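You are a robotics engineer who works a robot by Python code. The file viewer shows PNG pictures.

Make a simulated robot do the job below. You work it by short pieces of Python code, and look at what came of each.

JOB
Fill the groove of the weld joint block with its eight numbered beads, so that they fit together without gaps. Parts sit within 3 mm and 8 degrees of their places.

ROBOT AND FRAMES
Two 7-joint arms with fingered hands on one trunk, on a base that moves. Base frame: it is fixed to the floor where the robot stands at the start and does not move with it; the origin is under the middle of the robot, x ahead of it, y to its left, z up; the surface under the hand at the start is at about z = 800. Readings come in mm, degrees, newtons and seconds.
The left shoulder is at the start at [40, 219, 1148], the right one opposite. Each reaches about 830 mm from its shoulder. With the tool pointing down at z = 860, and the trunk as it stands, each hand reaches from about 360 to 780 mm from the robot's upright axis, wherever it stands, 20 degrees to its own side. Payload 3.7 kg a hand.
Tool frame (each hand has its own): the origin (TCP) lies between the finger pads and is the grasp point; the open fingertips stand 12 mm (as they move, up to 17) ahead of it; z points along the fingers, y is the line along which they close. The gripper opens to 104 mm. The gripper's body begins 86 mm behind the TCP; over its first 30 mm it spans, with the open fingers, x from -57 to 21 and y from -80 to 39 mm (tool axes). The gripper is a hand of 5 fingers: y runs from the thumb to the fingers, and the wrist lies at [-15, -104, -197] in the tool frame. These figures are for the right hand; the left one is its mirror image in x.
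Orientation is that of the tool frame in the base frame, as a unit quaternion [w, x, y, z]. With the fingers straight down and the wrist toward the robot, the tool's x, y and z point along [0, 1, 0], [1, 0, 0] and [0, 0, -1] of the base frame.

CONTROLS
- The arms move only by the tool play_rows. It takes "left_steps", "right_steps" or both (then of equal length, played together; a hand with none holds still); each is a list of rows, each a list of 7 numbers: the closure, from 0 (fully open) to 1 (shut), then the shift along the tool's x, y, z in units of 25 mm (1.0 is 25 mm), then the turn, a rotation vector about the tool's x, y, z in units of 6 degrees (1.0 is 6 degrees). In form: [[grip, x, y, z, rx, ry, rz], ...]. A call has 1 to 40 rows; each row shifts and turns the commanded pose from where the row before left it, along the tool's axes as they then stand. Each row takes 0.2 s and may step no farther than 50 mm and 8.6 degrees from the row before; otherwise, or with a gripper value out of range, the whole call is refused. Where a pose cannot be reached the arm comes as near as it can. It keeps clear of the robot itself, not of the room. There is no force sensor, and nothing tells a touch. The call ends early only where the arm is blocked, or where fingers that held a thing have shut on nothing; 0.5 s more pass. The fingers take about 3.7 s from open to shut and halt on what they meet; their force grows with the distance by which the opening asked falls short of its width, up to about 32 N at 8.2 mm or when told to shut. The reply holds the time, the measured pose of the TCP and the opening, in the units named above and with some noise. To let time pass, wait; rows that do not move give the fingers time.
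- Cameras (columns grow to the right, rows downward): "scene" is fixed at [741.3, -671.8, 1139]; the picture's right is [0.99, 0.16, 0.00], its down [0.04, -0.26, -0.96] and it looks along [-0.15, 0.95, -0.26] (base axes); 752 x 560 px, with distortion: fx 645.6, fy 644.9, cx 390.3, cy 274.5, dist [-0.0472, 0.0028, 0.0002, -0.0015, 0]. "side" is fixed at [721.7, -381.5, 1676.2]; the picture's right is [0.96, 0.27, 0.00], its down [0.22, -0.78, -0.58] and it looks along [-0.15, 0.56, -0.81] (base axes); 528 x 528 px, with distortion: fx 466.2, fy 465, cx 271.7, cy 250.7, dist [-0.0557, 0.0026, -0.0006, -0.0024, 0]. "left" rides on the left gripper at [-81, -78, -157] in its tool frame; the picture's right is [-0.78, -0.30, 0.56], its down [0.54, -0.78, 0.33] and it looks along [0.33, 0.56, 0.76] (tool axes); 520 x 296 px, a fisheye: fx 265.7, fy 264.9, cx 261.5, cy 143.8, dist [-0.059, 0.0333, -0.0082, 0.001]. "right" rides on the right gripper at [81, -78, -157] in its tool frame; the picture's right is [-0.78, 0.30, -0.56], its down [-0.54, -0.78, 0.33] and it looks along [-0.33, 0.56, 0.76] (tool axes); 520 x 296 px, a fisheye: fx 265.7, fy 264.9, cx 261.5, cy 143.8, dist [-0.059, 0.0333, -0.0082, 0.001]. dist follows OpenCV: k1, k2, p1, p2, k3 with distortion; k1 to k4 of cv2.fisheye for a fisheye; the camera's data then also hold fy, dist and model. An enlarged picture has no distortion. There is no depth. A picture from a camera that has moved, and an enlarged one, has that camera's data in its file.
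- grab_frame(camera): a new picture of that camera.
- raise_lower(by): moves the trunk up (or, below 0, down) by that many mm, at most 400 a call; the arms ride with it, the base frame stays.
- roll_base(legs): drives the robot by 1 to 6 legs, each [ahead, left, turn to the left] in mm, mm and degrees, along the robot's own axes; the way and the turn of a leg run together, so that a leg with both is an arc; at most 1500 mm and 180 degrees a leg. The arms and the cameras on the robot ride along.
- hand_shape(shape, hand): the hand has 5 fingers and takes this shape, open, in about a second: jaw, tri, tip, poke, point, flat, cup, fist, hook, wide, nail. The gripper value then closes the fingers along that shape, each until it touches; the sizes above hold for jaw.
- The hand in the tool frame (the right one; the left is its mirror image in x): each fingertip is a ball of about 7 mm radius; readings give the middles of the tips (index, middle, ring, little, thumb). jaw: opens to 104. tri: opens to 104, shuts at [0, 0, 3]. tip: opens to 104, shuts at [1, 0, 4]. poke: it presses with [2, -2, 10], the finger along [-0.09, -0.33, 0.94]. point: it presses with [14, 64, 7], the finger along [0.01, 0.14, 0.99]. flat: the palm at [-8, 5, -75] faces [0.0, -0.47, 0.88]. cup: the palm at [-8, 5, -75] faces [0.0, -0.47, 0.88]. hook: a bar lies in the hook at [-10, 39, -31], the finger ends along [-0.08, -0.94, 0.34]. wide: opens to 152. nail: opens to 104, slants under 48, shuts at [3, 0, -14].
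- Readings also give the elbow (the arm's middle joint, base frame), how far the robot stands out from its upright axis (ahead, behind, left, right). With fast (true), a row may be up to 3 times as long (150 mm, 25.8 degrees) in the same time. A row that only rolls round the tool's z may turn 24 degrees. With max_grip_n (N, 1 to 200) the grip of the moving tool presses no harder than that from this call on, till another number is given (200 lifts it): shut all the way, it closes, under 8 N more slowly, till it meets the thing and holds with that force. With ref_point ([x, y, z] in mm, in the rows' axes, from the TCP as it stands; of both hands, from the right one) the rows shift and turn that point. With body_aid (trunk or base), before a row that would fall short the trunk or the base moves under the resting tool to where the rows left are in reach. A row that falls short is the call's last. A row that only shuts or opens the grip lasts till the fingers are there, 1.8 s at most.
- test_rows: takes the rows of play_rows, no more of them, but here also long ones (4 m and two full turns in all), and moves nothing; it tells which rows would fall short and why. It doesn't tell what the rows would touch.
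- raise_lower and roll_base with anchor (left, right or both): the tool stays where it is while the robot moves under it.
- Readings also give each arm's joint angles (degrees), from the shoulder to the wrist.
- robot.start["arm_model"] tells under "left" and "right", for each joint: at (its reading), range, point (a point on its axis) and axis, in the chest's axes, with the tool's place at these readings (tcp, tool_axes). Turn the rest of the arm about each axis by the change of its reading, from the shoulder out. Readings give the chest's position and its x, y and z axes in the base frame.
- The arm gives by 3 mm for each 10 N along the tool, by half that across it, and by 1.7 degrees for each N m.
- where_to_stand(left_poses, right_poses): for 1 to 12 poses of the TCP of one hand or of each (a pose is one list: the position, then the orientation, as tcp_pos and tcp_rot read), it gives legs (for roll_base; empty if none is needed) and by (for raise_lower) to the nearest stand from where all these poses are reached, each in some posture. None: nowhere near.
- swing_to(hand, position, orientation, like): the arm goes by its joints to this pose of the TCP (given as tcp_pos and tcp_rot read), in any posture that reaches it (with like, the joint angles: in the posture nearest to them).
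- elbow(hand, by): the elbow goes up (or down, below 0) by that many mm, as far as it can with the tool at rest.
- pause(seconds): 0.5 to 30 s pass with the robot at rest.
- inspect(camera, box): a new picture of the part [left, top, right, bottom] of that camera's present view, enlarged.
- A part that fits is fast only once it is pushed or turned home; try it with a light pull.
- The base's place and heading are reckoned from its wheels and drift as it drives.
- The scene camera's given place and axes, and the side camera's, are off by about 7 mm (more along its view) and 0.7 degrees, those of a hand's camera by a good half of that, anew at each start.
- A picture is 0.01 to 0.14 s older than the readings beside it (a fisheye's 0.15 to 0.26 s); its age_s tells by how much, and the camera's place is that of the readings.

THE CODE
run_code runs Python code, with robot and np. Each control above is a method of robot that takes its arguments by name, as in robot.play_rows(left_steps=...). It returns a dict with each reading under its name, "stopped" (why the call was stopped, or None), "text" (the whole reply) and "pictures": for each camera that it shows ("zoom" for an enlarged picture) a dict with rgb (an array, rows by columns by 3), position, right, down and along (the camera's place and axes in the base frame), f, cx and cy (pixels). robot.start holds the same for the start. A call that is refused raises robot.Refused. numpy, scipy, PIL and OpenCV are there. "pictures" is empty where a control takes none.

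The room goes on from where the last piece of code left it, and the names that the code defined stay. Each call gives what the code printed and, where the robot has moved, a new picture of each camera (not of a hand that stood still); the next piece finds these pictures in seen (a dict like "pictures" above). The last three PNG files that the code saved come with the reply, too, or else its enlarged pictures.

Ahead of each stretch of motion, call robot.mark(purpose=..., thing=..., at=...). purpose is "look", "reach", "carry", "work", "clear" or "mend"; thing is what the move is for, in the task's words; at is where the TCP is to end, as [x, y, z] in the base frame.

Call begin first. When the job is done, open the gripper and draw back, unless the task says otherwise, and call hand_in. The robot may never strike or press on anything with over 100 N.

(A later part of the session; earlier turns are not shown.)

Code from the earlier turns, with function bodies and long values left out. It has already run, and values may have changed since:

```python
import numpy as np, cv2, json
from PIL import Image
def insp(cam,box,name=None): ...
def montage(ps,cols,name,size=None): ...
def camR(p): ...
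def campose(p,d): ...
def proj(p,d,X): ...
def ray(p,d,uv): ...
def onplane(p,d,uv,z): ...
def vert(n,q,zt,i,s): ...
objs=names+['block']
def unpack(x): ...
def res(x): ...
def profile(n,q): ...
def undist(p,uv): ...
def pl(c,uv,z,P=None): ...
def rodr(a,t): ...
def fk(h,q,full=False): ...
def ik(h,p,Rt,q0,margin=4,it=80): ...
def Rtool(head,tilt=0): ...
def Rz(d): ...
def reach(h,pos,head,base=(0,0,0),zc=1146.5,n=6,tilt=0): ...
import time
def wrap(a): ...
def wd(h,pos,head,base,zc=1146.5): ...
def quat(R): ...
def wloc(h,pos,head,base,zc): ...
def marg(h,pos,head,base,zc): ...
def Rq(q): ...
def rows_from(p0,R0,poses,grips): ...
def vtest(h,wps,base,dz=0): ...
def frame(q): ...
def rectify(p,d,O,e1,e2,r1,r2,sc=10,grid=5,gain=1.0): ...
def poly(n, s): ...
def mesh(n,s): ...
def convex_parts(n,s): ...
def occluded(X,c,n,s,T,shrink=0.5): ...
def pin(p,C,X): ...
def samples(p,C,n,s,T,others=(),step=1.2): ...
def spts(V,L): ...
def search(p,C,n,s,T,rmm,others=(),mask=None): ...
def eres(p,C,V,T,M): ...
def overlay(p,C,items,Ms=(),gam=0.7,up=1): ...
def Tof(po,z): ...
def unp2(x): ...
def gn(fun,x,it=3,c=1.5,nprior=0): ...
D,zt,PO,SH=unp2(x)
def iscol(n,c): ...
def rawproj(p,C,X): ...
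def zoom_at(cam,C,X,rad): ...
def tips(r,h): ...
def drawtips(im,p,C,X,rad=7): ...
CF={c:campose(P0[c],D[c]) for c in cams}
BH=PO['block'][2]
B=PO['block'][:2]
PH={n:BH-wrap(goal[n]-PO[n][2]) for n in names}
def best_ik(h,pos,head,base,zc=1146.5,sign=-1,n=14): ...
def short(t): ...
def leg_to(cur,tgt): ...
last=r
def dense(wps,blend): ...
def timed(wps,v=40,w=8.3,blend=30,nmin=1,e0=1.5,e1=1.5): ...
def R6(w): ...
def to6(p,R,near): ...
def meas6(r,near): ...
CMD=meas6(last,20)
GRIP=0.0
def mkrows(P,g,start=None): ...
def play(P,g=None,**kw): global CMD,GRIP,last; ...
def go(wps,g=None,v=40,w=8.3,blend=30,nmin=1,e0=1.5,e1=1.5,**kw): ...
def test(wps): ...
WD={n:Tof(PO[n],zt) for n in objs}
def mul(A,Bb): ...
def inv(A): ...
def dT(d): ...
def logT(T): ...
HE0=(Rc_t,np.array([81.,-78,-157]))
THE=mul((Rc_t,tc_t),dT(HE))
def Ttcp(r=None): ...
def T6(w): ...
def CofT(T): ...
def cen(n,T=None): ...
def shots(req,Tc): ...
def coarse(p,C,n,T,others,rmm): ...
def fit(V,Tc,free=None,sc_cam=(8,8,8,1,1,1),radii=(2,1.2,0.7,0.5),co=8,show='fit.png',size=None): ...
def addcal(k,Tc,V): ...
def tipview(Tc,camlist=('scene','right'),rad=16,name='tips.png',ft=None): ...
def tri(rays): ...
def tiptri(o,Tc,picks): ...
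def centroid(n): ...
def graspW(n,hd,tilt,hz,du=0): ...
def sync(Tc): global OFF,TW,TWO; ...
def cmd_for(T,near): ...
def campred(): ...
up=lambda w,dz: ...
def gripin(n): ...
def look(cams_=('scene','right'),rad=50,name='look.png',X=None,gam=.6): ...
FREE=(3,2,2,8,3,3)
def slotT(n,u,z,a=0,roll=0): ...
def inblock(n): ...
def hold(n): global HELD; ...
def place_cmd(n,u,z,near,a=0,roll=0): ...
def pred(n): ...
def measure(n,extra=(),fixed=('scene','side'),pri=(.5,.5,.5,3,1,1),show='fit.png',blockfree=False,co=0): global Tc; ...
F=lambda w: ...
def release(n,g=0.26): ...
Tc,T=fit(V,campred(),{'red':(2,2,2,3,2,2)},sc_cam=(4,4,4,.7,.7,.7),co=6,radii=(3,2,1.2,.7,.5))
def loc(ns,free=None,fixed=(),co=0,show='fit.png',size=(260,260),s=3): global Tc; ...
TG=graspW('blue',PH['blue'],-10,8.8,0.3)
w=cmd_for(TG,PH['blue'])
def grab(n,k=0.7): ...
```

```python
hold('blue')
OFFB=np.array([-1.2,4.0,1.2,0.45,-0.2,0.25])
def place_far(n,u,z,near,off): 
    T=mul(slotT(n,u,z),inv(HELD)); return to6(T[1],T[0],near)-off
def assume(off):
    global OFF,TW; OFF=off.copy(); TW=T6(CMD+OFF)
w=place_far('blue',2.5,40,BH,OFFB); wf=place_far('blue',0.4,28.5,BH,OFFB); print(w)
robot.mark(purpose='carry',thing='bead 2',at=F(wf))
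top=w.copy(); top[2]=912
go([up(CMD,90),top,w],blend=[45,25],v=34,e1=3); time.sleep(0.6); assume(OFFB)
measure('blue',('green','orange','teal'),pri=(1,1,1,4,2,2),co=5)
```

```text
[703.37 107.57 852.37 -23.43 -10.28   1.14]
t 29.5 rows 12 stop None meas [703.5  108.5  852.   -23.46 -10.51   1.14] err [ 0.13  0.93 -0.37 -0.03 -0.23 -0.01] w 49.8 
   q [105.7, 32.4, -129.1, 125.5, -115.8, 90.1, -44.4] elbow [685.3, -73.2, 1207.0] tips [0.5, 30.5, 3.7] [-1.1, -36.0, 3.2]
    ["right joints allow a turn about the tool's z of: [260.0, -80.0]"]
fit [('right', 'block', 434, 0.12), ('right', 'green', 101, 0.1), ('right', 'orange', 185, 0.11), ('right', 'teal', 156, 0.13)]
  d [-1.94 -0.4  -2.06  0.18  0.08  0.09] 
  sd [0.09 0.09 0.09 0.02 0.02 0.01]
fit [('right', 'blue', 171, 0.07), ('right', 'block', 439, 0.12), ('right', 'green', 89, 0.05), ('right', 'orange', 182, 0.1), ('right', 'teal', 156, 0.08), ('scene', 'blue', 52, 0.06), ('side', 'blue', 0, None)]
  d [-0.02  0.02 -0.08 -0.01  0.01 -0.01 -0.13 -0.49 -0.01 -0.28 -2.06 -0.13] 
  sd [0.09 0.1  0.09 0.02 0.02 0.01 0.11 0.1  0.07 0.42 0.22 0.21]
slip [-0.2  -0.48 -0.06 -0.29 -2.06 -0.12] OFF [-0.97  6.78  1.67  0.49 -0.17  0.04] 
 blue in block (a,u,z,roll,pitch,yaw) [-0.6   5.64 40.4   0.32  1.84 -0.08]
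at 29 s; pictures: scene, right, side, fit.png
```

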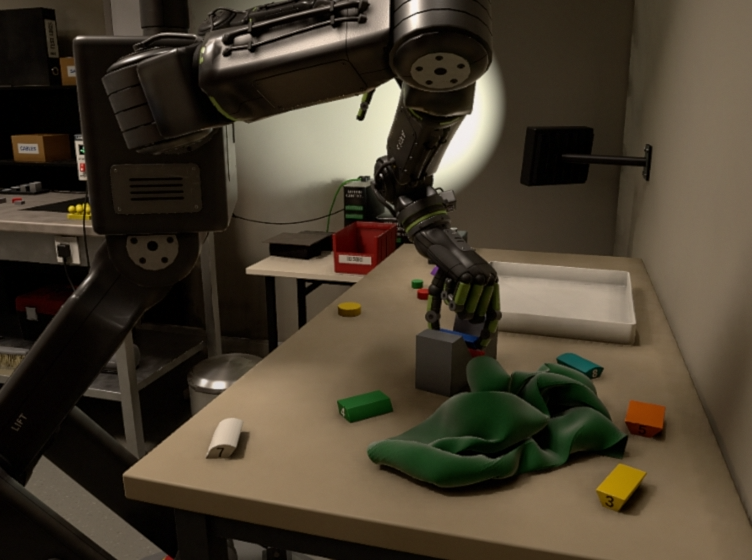

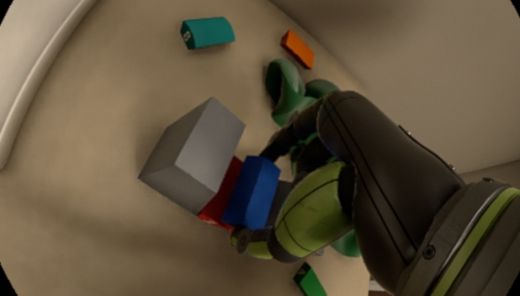

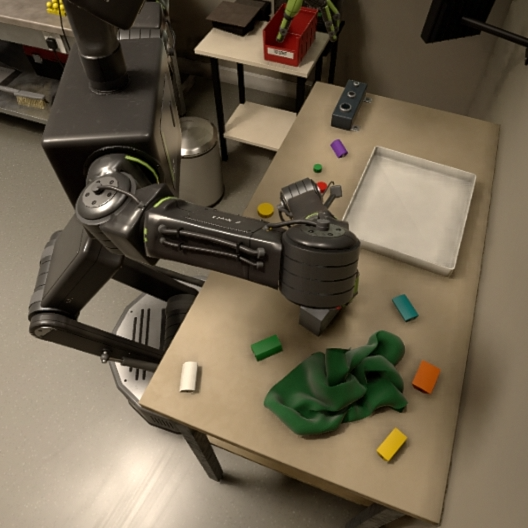

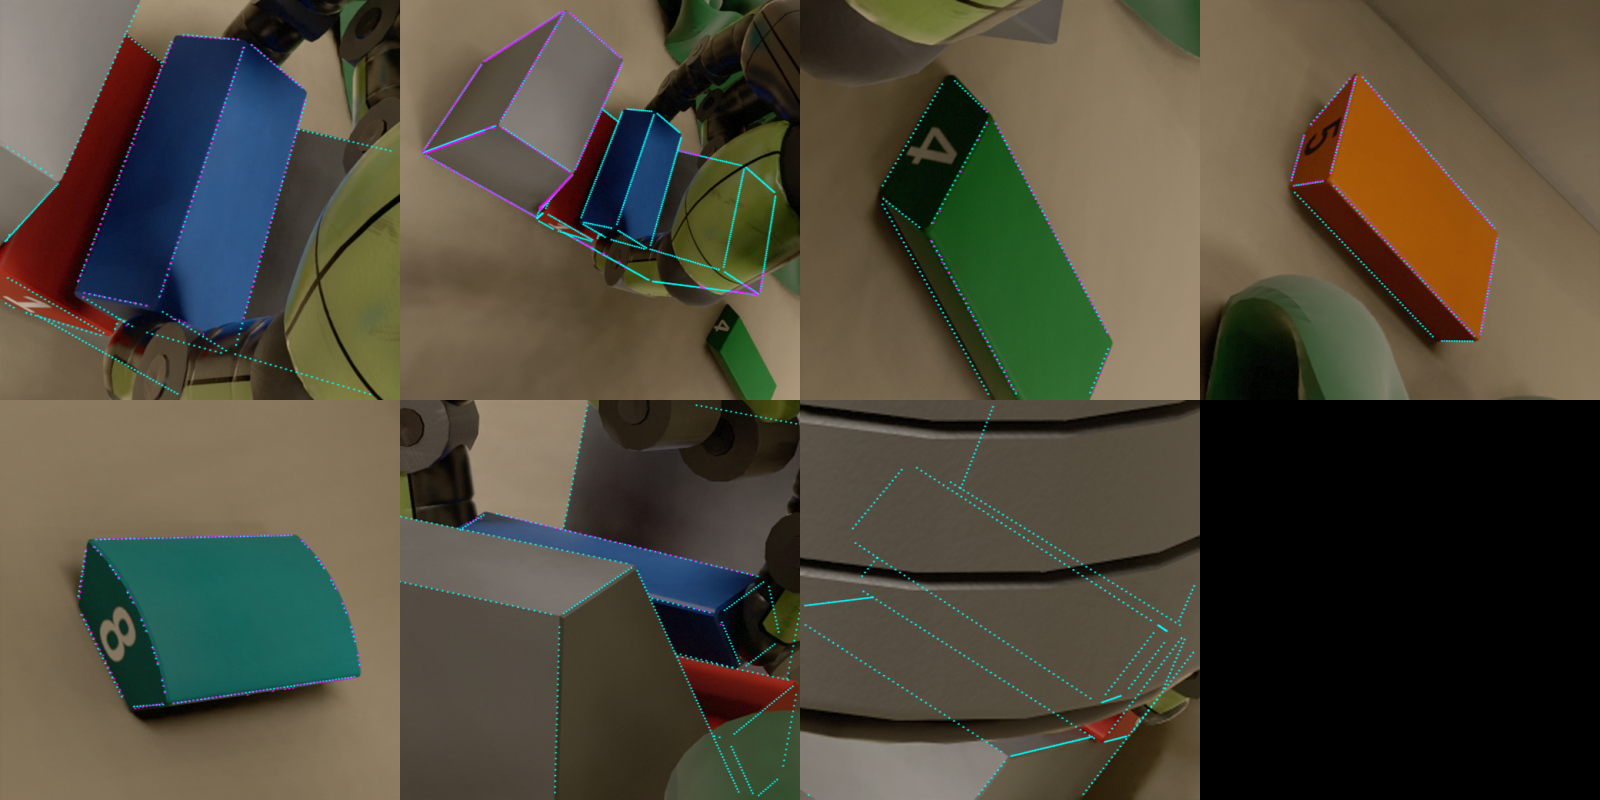

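```python
hold('blue')
go([place_cmd('blue',0.8,30.3,BH,a=-0.3)],v=5); time.sleep(0.6)
measure('blue',('green','orange','teal','red'),fixed=('scene',),show=None); look(('scene','right'),40)
```

```text
t 30.5 rows 4 stop None meas [700.8  101.3  842.6  -23.42 -10.54  -0.36] err [-0.61 -1.93  0.26 -0.07  0.04  0.35] w 49.8 
   q [104.5, 31.8, -130.5, 126.4, -118.3, 91.1, -42.0] elbow [684.5, -68.0, 1205.0] tips [0.5, 30.5, 3.7] [-1.1, -36.0, 3.2]
    ["right joints allow a turn about the tool's z of: [250.0, -90.0]"]
fit [('right', 'block', 450, 0.12), ('right', 'green', 103, 0.1), ('right', 'orange', 173, 0.1), ('right', 'teal', 153, 0.06), ('right', 'red', 57, 0.19)]
  d [ 1.94 -0.41  1.4  -0.24 -0.37  0.  ] 
  sd [0.08 0.08 0.08 0.02 0.02 0.01]
fit [('right', 'blue', 140, 0.05), ('right', 'block', 452, 0.13), ('right', 'green', 89, 0.05), ('right', 'orange', 173, 0.09), ('right', 'teal', 154, 0.05), ('right', 'red', 59, 0.18), ('scene', 'blue', 0, None)]
  d [ 0.01 -0.01 -0.05 -0.01  0.   -0.01  0.28  0.09 -0.16 -0.08  0.82  0.74] 
  sd [0.08 0.08 0.09 0.02 0.02 0.01 0.21 0.27 0.32 0.45 0.41 0.31]
slip [ 0.24  0.09 -0.21 -0.09  0.83  0.74] OFF [-0.89  5.36  1.28  0.41  0.04  0.42] 
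 blue in block (a,u,z,roll,pitch,yaw) [-0.05 -0.52 29.73  0.3  -0.45  0.66]
at 31 s; pictures: scene, right, side, look.png
```

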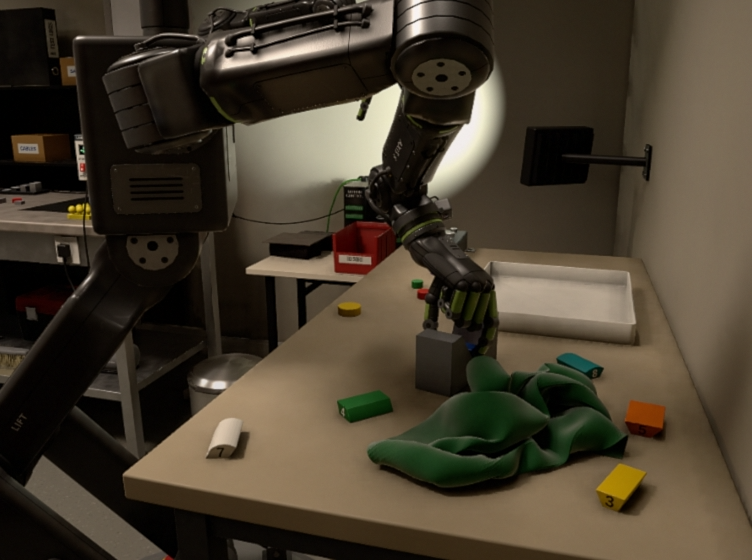

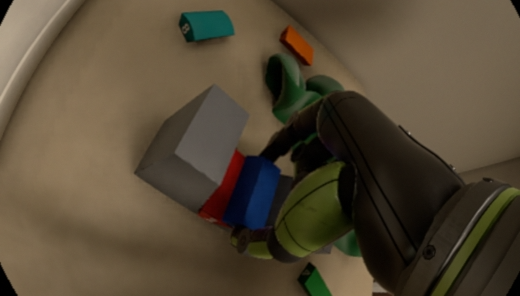

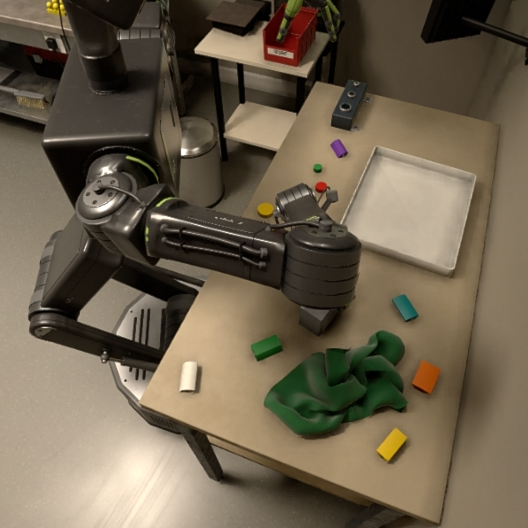

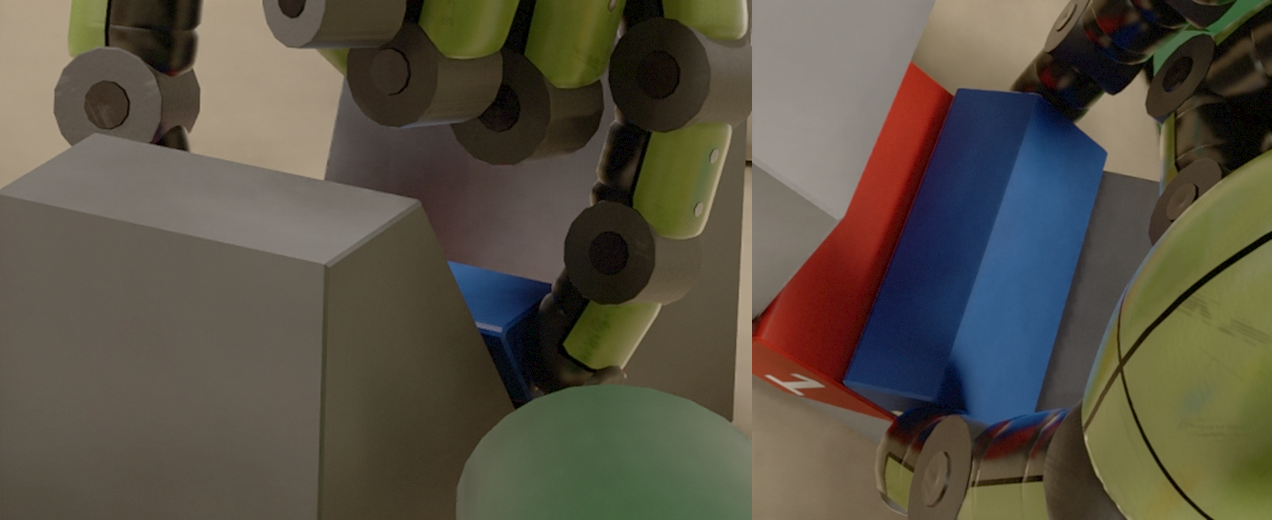

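```python
def nudge(da,du,dz,n=2):
    w=CMD.copy(); w[:3]+=WD['block'][0]@np.array([da,du,dz]); play([CMD+(w-CMD)*(k+1)/n for k in range(n)]); time.sleep(0.6)
nudge(-0.2,0.6,-1.5)
measure('blue',('green','orange','teal','red'),fixed=('scene',),show=None,blockfree=True); look(('scene','right'),40)
```

```text
t 31.0 rows 2 stop None meas [702.6  103.2  842.3  -23.42 -10.54  -0.36] err [ 1.15 -0.66  1.46 -0.07  0.04  0.35] w 49.8 
   q [104.3, 31.7, -130.4, 126.0, -118.3, 91.0, -42.0] elbow [687.6, -67.8, 1203.1] tips [0.5, 30.5, 3.7] [-1.1, -36.0, 3.2]
    ["right joints allow a turn about the tool's z of: [250.0, -90.0]"]
fit [('right', 'block', 458, 0.12), ('right', 'green', 100, 0.12), ('right', 'orange', 175, 0.1), ('right', 'teal', 156, 0.08), ('right', 'red', 57, 0.18), ('scene', 'block', 319, 0.06)]
  d [ 1.44  0.77 -0.07  0.1   0.14  0.05 -0.06 -0.03 -0.   -0.    0.    0.03] 
  sd [0.12 0.12 0.09 0.03 0.02 0.01 0.04 0.07 0.01 0.01 0.01 0.03]
fit [('right', 'blue', 130, 0.05), ('right', 'block', 456, 0.12), ('right', 'green', 83, 0.05), ('right', 'orange', 174, 0.09), ('right', 'teal', 155, 0.07), ('right', 'red', 59, 0.15), ('scene', 'blue', 14, 0.69), ('scene', 'block', 316, 0.05)]
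  d [ 0.   -0.03 -0.05 -0.01  0.   -0.01  0.43 -0.16  0.12 -0.22  0.83  0.75] 
  sd [0.08 0.09 0.08 0.02 0.02 0.01 0.19 0.24 0.28 0.46 0.41 0.31]
slip [ 0.39 -0.15  0.07 -0.23  0.84  0.76] OFF [-1.32  3.93  2.51  0.4  -0.02  0.26] 
 blue in block (a,u,z,roll,pitch,yaw) [-0.17 -1.15 29.74  0.38 -0.62  0.64]
at 31 s; pictures: scene, side, look.png
```

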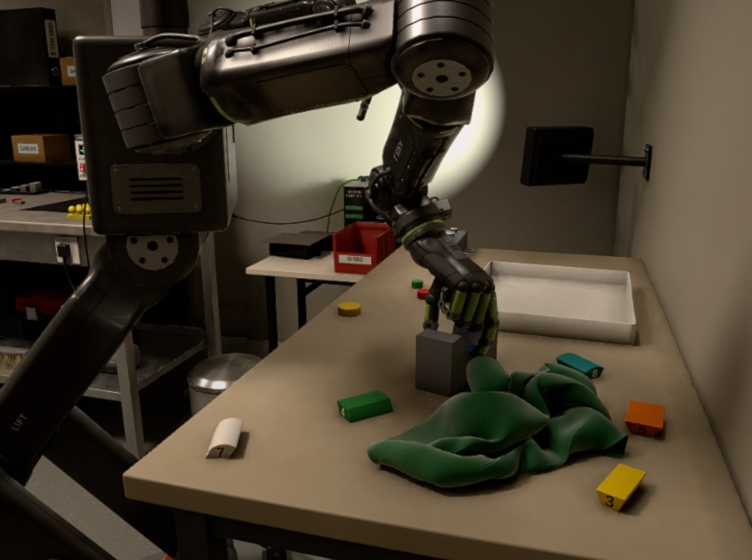

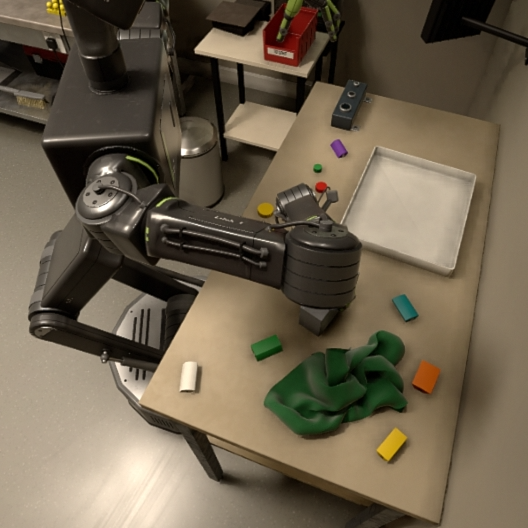

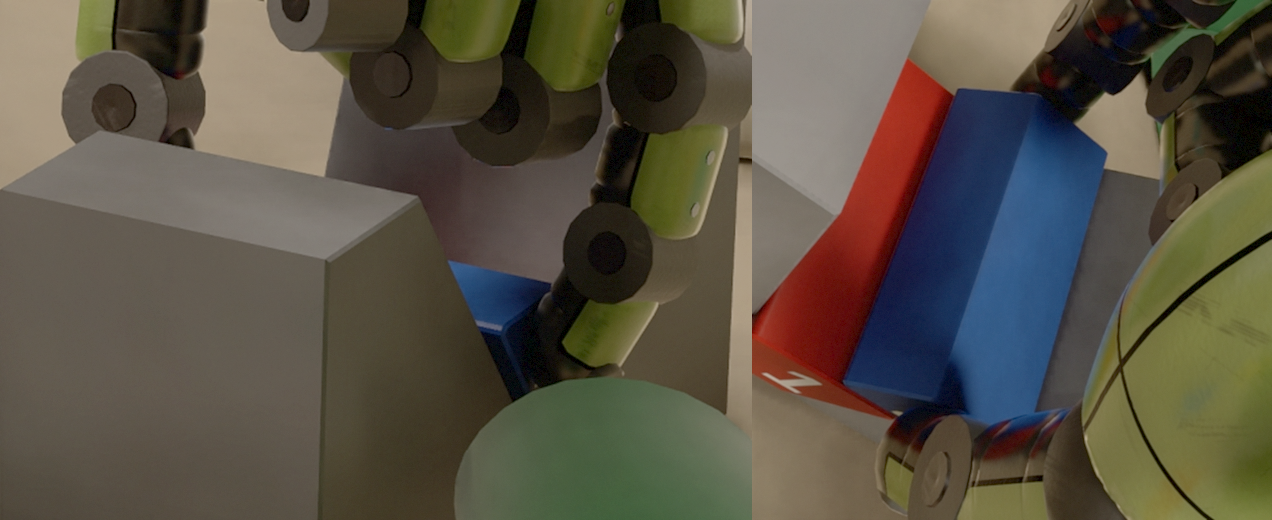

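```python
ims=[]
for n in('yellow','green','orange'):
    z=zoom_at('side',CF['side'],cen(n),90); R,t=WD[n]
    im=rectify(z,D['side'],t+[0,0,8],R[:,0],R[:,1],(-80,80),(-50,50),3.2,10)
    for s in(-1,1): cv2.circle(im,(int((80+s*46)*3.2),int((50-centroid(n)[0])*3.2)),int(8*3.2),(255,0,0),1)
    ims.append(im)
montage(ims,3,'room.png')
x,y=PO['yellow'][:2];h=PH['yellow']
print(test([up(CMD,75),(x,y-6,890,h,-2,0),(x,y-6,811,h,-2,0),(x,y-6,890,h,-2,0),(*B,912,BH,-2,0),(*B,840,BH,-2,0)]))
```

```text
(12, 'ok')
at 31 s; pictures: scene, side, room.png
```

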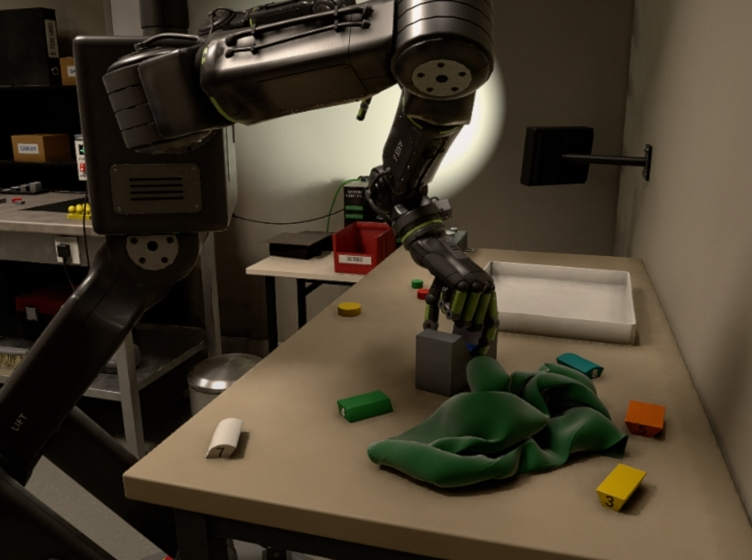

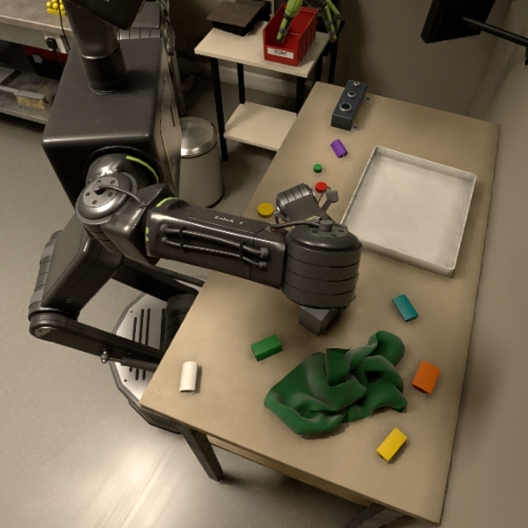

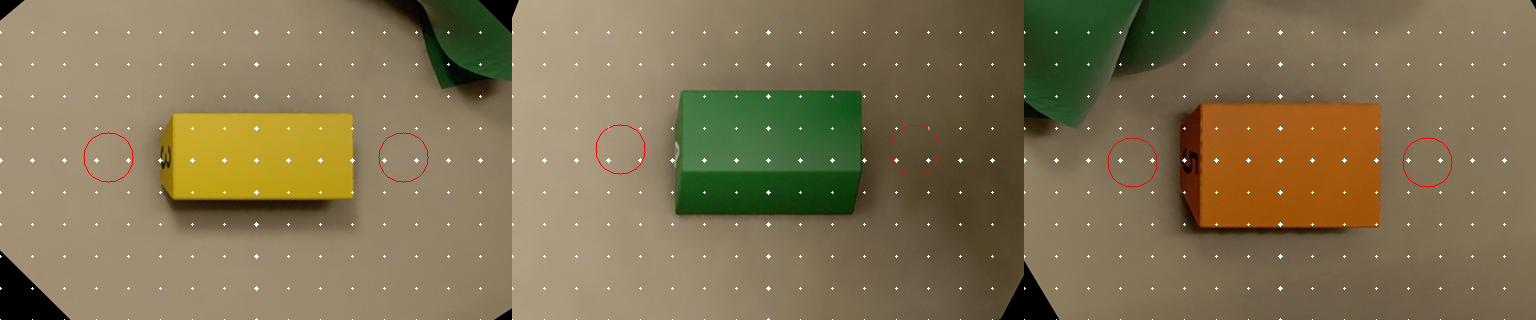

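```python
release('bead 2',0.28)
TG=graspW('yellow',PH['yellow'],-3,8.8); w=cmd_for(TG,PH['yellow'])
robot.mark(purpose='reach',thing='bead 3',at=F(w))
top=CMD.copy(); top[2]=918
go([top,up(w,90),up(w,30)],blend=[25,40],e1=2.5); time.sleep(0.6)
V=loc(objs,{'blue':(1,1,1,3,1,1)},[('side','blue'),('scene','blue')],co=8,s=5); print(inblock('blue')); gripin('yellow')
```

```text
t 32.3 rows 1 stop None meas [702.1  101.9  840.8  -23.42 -10.54  -0.36] err [ 0.65 -1.96 -0.04 -0.07  0.04  0.35] w 77.5 
   q [104.2, 31.6, -130.5, 126.0, -118.5, 91.0, -41.9] elbow [688.6, -68.0, 1203.0] tips [0.0, 43.8, 4.1] [0.7, -46.7, 3.2]
    ["right joints allow a turn about the tool's z of: [250.0, -90.0]"]
t 36.8 rows 17 stop None meas [ 866.2  -141.    841.7  -120.37   -3.25   -0.29] err [-0.54 -0.12  0.57  0.07 -0.26 -0.03] w 77.5 
   q [96.1, 47.3, -127.2, 59.9, -85.9, 97.7, -32.0] elbow [669.4, -150.0, 1158.6] tips [0.0, 43.8, 4.1] [0.7, -46.7, 3.2]
    ["right joints allow a turn about the tool's z of: [40.0, -130.0]"]
fit [('right', 'yellow', 99, 0.06), ('right', 'green', 0, None), ('right', 'white', 0, None), ('side', 'blue', 77, 0.02), ('scene', 'blue', 53, 0.08)]
  d [-2.02  2.21  1.28 -0.18 -0.05 -0.2   0.76 -1.74 -0.6  -0.17 -1.51 -0.31] 
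  sd [1.82 1.94 0.6  0.49 0.44 0.32 0.15 0.19 0.3  0.41 0.49 0.31]
OFF [ 1.92  7.74 -0.44  0.46 -0.14  0.49] W-reading [ 2.47  7.86 -1.01  0.39  0.12  0.52]
[-0.94  0.59 29.14  0.55  0.89  0.34]
pinch point in yellow [ 2.15  1.16 35.85] centroid [0.72 7.9 ] y axis [-1. -0. -0.]
at 37 s; pictures: scene, right, side, fit.png
```

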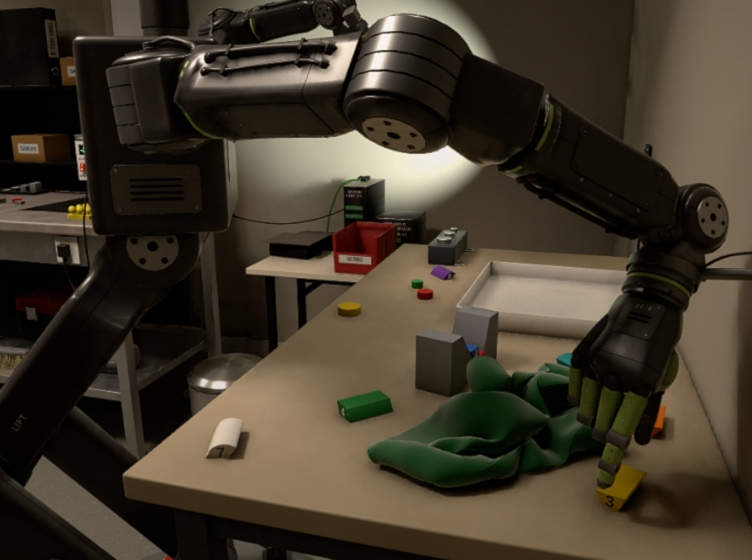

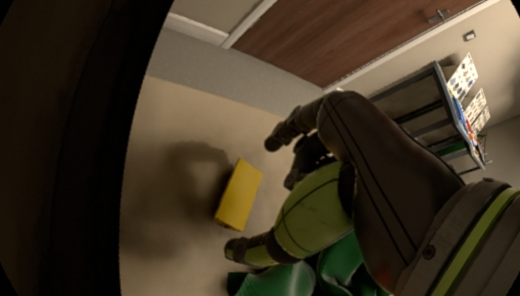

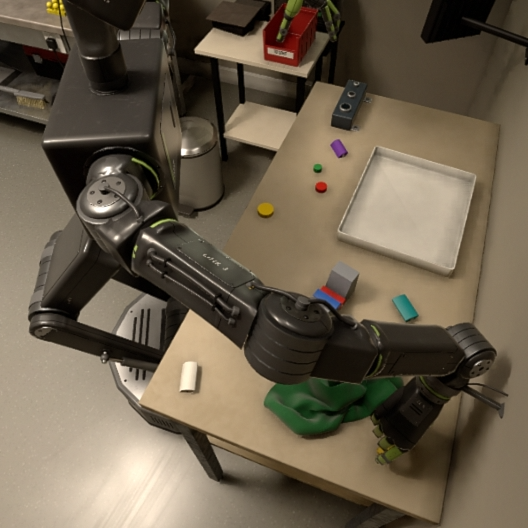

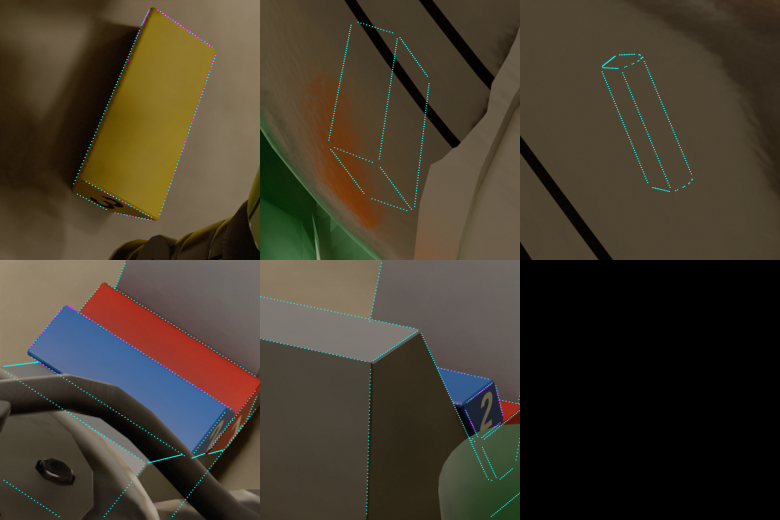

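```python
Cp=mul(TW,THE)[1]; print(Cp)
a=insp('side',[440,340,528,440]); b=insp('scene',[640,200,752,340]); c=insp('right',[60,40,220,296]); 
print(a['f'],pin(a,CF['side'],Cp))
Image.fromarray(np.hstack([(255*(z['rgb'][:520]/255)**.5).astype(np.uint8) for z in (a,b,c)])).save('wall.png')
d=insp('side',[415,470,475,528]); e=insp('side',[470,100,528,150]); f_=insp('scene',[610,235,680,290])
Image.fromarray(np.hstack([(255*(z['rgb'][:520]/255)**.5).astype(np.uint8) for z in (d,e,f_)])).save('wall2.png')
```

```text
[ 982.85 -109.96  991.85]
2338.6 [[336.96 403.6 ]]
at 37 s; pictures: wall.png, wall2.png
```

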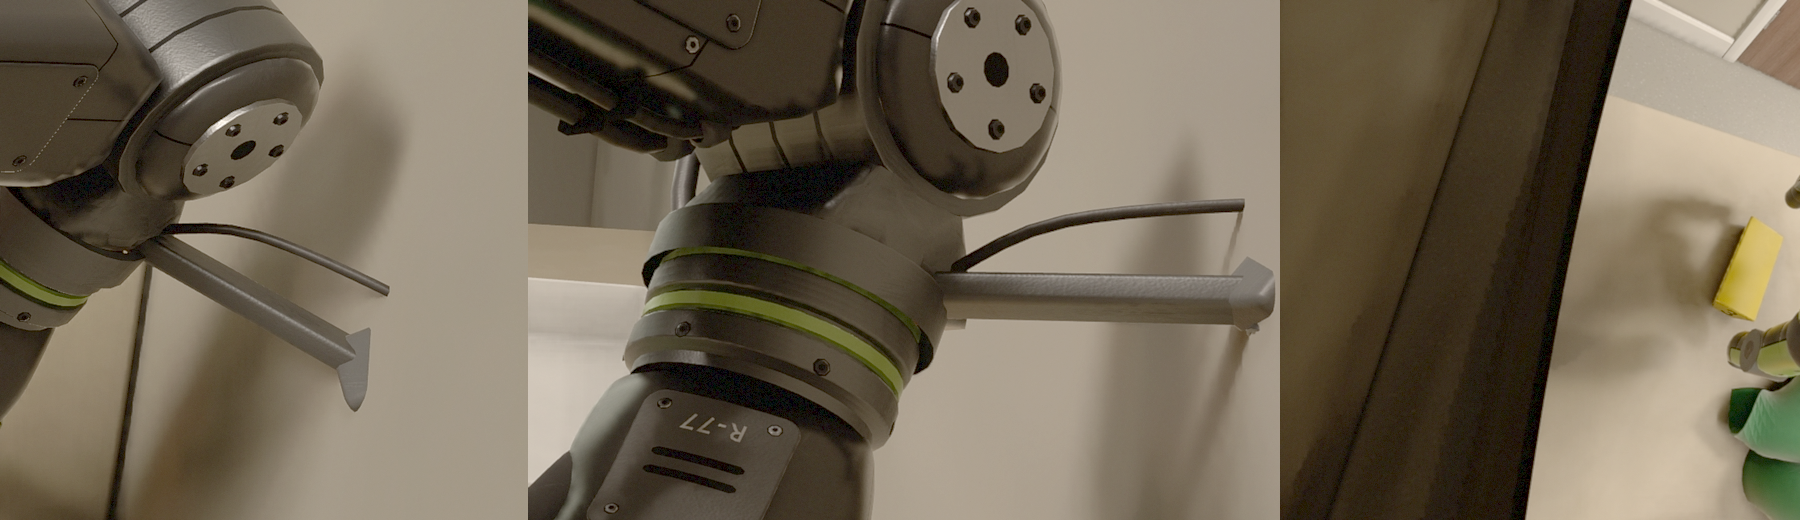

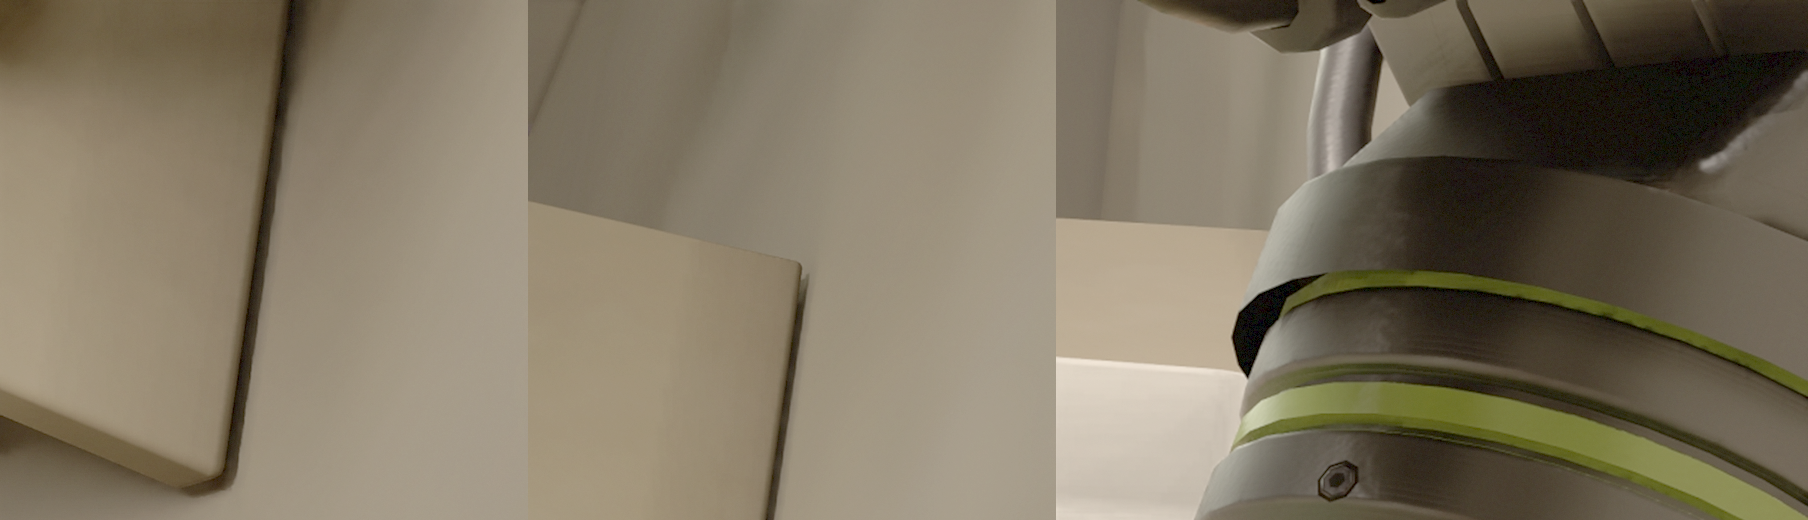

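```python
R,t=TW
z=zoom_at('scene',CF['scene'],t+R@[-15,25,-35],60)
im=rectify(z,D['scene'],t+R@[0,30,0],R[:,0],-R[:,2],(-70,40),(-15,75),7,10,2.5)
Image.fromarray(im).save('prof.png'); print(last['right_fingertips'])
# where the cable enters the wall
def rr(p,c,uv): 
    v=CF[c][1]@np.array([(uv[0]-p['cx'])/p['f'],(uv[1]-p['cy'])/p['f'],1]); return CF[c][0],v/np.linalg.norm(v)
print(tri([rr(a,'side',(388,291)),rr(b,'scene',(1244-528,205))]),tri([rr(a,'side',(350,355)),rr(b,'scene',(1238-528,298))]))
```

```text
[[0.0, 43.8, 4.1], [-8.0, -4.2, -46.7], [-25.1, -7.1, -56.1], [-36.4, -8.7, -61.4], [0.7, -46.7, 3.2]]
(array([ 984.82,  -86.81, 1022.88]), [0.036854157270288, 0.0368541572702967]) (array([ 981.15, -100.5 , 1005.38]), [0.14089623028876136, 0.1408962302889947])
at 37 s; pictures: prof.png
```

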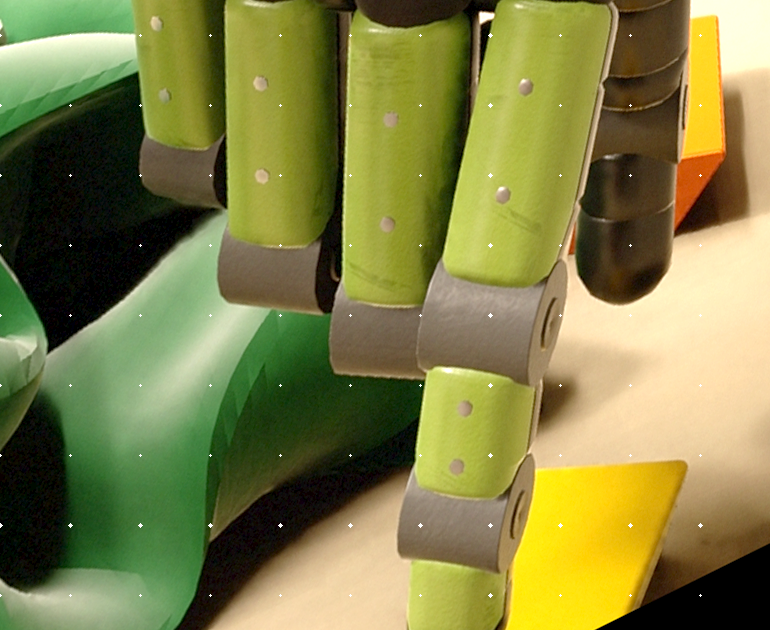

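```python
TG=graspW('yellow',PH['yellow'],11,9.2); w=cmd_for(TG,PH['yellow']); print(w)
print(test([up(w,20),w,up(w,80),(*B,912,BH,11,0),(*B,838,BH,11,0)]))
robot.mark(purpose='reach',thing='bead 3',at=F(w))
go([up(w,20),w],v=12,w=6,blend=5); time.sleep(0.6)
V=loc(('yellow',),co=5,show=None); gripin('yellow')
a=insp('side',[420,330,528,470]); b=insp('scene',[560,190,752,530])
look(('scene','right'))
Image.fromarray(np.hstack([(255*(z['rgb'][:520]/255)**.5).astype(np.uint8) for z in (a,b)])).save('wall.png')
```

```text
[ 865.16 -142.42  814.29 -120.49   11.14   -0.49]
(8, 'ok')
t 38.5 rows 6 stop None meas [ 865.1  -144.1   815.2  -120.44   10.84   -0.5 ] err [-0.06 -1.68  0.91  0.06 -0.3  -0.01] w 77.5 
   q [92.9, 51.4, -123.9, 73.2, -99.7, 93.3, -13.1] elbow [657.1, -165.7, 1147.1] tips [0.0, 43.8, 4.1] [0.7, -46.7, 3.2]
    ["right joints allow a turn about the tool's z of: [190.0, -140.0]"]
fit [('right', 'yellow', 116, 0.05)]
  d [ 0.53  0.23 -2.18  0.43  0.16 -0.02] 
  sd [1.54 1.37 0.61 0.39 0.42 0.31]
OFF [ 1.81  7.63  2.05  0.57 -0.15  0.05] W-reading [1.87 9.31 1.14 0.51 0.15 0.06]
pinch point in yellow [-0.17  0.78 11.69] centroid [0.72 7.9 ] y axis [-1.   -0.    0.01]
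at 38 s; pictures: scene, right, side, look.png, wall.png
```

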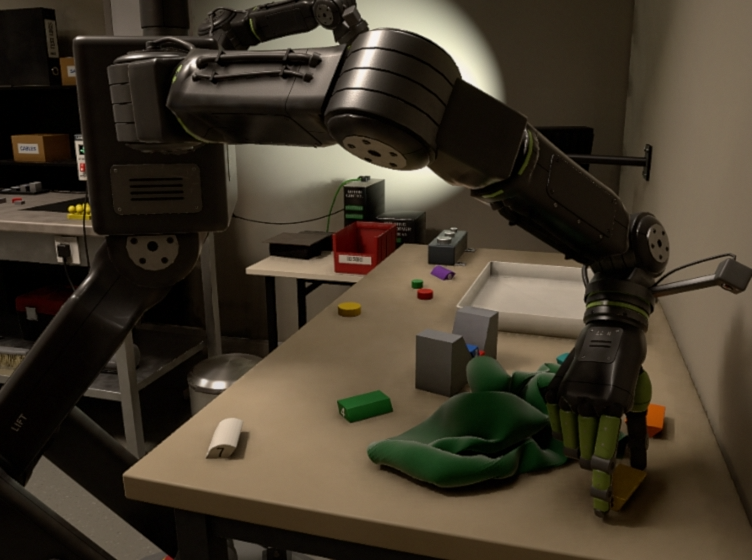

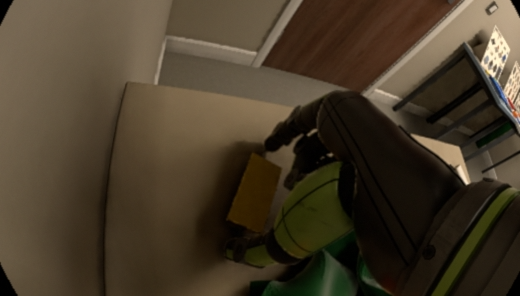

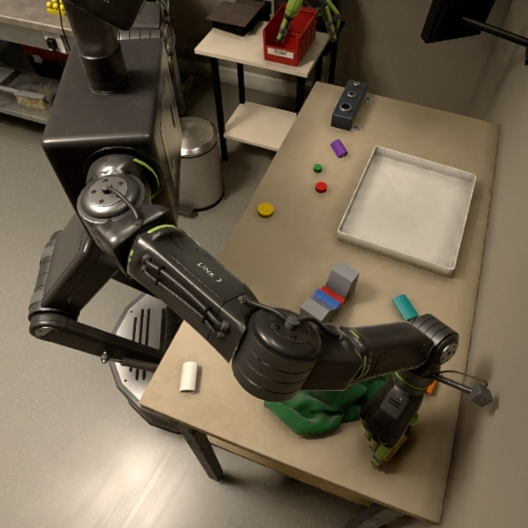

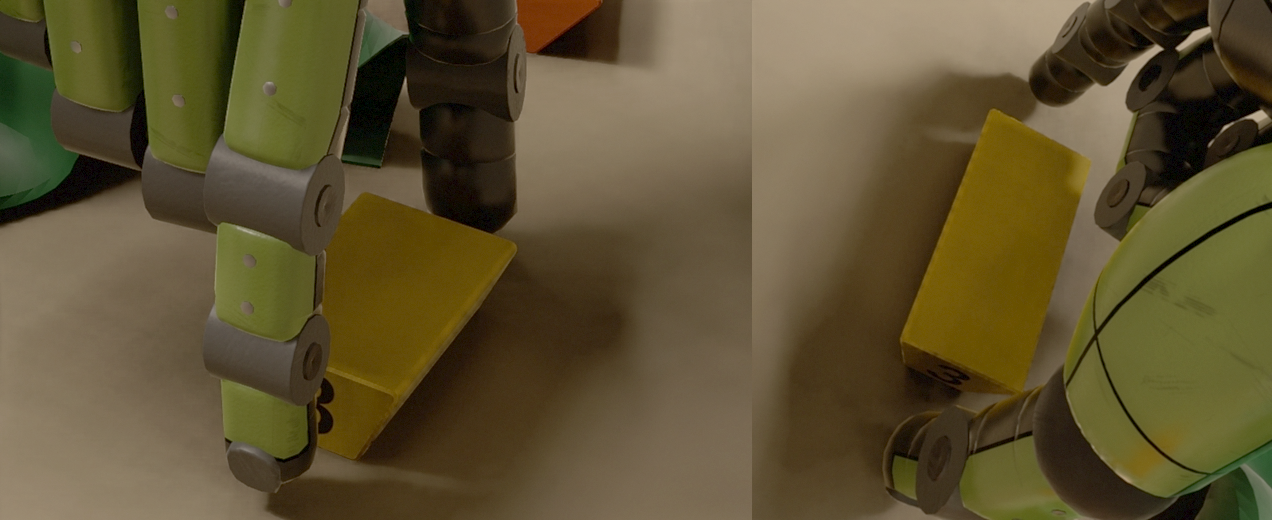

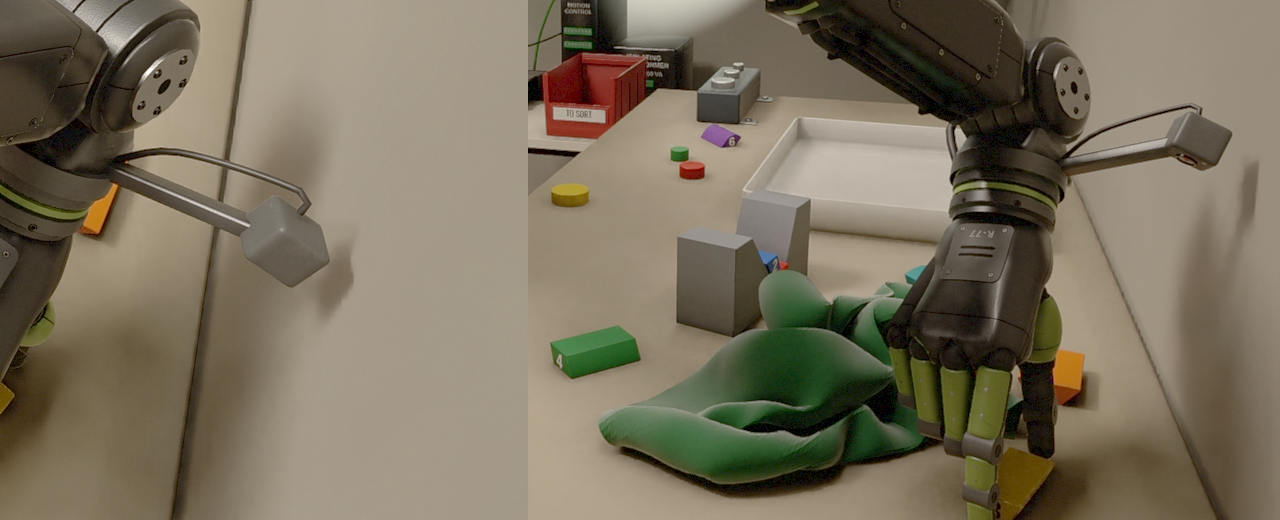

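```python
grab('yellow',1.1)
V=loc(('yellow',),{'yellow':FREE},[('scene','yellow'),('side','yellow')],s=1.5); gripin('yellow'); look()
```

```text
t 40.5 rows 2 stop None meas [ 865.9  -142.6   813.6  -120.43   10.95   -0.47] err [ 0.6  -0.28  2.05  0.06 -0.19  0.02] w 50.9 
   q [92.5, 51.2, -123.8, 72.7, -99.6, 92.9, -13.2] elbow [657.6, -163.9, 1144.2] tips [-0.2, 31.6, 3.8] [-0.1, -34.0, 2.8]
    ["right joints allow a turn about the tool's z of: [190.0, -140.0]"]
fit [('right', 'yellow', 111, 0.02), ('scene', 'yellow', 72, 0.03), ('side', 'yellow', 64, 0.03)]
  d [ 0.04  0.07  0.6   0.07 -0.03 -0.08 -0.29 -0.23  0.7  -0.81  0.35  0.04] 
  sd [1.13 1.11 0.63 0.33 0.32 0.31 0.19 0.12 0.2  0.57 0.34 0.17]
OFF [ 1.54  7.25  1.6   0.67 -0.16  0.02] W-reading [ 0.94  7.53 -0.45  0.61  0.03  0.  ]
pinch point in yellow [-0.24  0.88  7.81] centroid [0.72 7.9 ] y axis [-1. -0.  0.]
at 40 s; pictures: scene, right, side, fit.png, look.png
```

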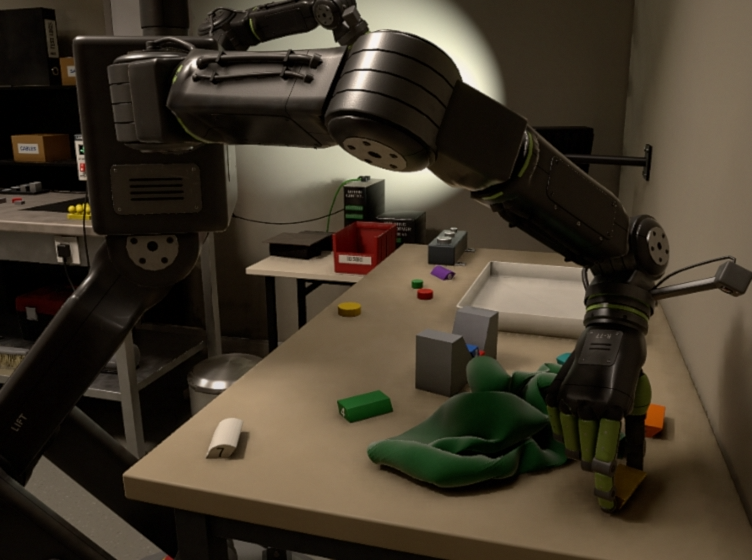

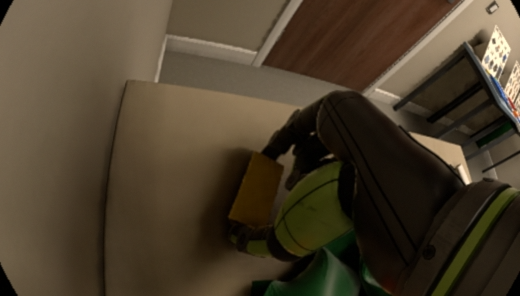

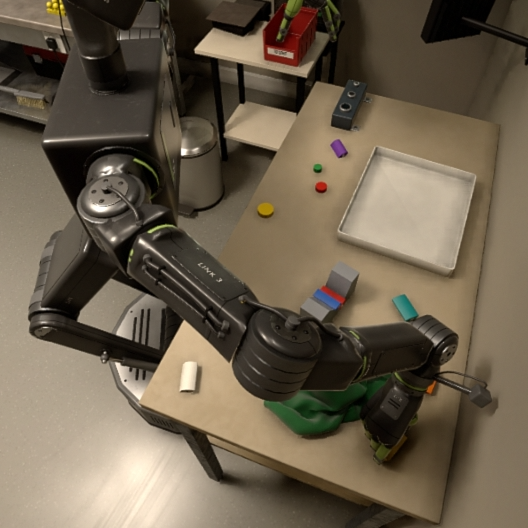

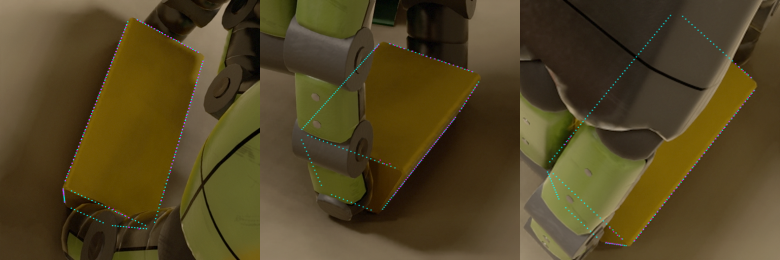

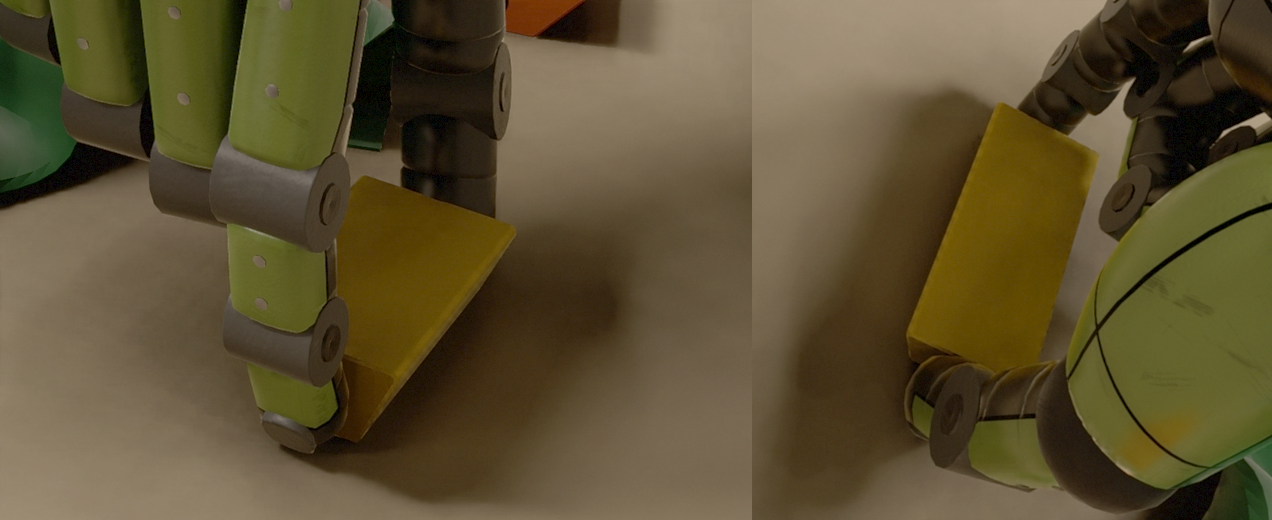

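```python
def wallgap(P):
    g=[]
    for w in P:
        R,t=T6(w); 
        for pt_,rad in ((HE0[1]-16*HE0[0][:,2],21),(np.array([-15,-104,-197]),55),(np.array([0,55,0]),10),(np.array([0,-55,0]),10),(np.array([-50,25,-60]),12)):
            X=R@pt_+t+[1,6,0]; g.append((984.8+0.098*(X[1]+87)-X[0])*0.995-rad)
    return min(g)
def go(wps,g=None,v=40,w=8.3,blend=30,nmin=1,e0=1.5,e1=1.5,**kw):
    P=timed([CMD]+list(wps),v,w,blend,nmin,e0,e1); gap=wallgap(P); print('wall gap',round(gap,1))
    assert gap>=min(10,wallgap([CMD])-0.5)
    return play(P,g,**kw)
hold('yellow')
OFFB=np.array([-0.5,4.5,1.3,0.45,-0.2,0.2])
w=place_far('yellow',15.3,42,BH,OFFB); wf=place_far('yellow',16.4,28.5,BH,OFFB); print(w)
robot.mark(purpose='carry',thing='bead 3',at=F(wf))
top=w.copy(); top[2]=915
go([up(CMD,90)+[-8,-4,0,3,0,0],top,w],blend=[35,25],v=36,e1=3); time.sleep(0.6); assume(OFFB)
measure('yellow',('green','orange','teal'),pri=(1,1,1,4,2,2),co=5)
look(('scene','side','right'),55,X=TW[1]+[0,0,15])
```

```text
[707.05 122.32 853.18 -22.59  10.37  -0.32]
wall gap 9.1
t 44.3 rows 17 stop None meas [704.7  122.6  855.5  -22.66  10.22   0.23] err [-2.35  0.28  2.32 -0.07 -0.16  0.55] w 50.2 
   q [101.7, 43.9, -127.8, 135.9, -138.0, 86.6, -32.7] elbow [670.4, -129.6, 1179.1] tips [-0.2, 31.6, 3.8] [-0.1, -34.0, 2.8]
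    ["right joints allow a turn about the tool's z of: [250.0, -80.0]"]
fit [('right', 'block', 368, 0.09), ('right', 'green', 111, 0.06), ('right', 'orange', 180, 0.09), ('right', 'teal', 150, 0.09)]
  d [-0.14  0.27 -3.45 -0.18 -0.15 -0.11] 
  sd [0.1  0.1  0.07 0.02 0.02 0.01]
fit [('right', 'yellow', 123, 0.12), ('right', 'block', 369, 0.09), ('right', 'green', 102, 0.05), ('right', 'orange', 182, 0.09), ('right', 'teal', 117, 0.06), ('scene', 'yellow', 107, 0.09), ('side', 'yellow', 25, 0.37)]
  d [-0.01  0.07 -0.02  0.01  0.   -0.   -0.37  0.86 -1.45  0.5   0.25  0.28] 
  sd [0.11 0.11 0.08 0.02 0.02 0.01 0.09 0.09 0.06 0.31 0.19 0.19]
slip [-0.39  0.85 -1.45  0.5   0.24  0.27] OFF [-2.84  6.29  3.58  0.54 -0.19  0.43] 
 yellow in block (a,u,z,roll,pitch,yaw) [-2.51 15.22 42.83 -0.5  -0.01  0.36]
at 44 s; pictures: scene, right, side, fit.png, look.png
```

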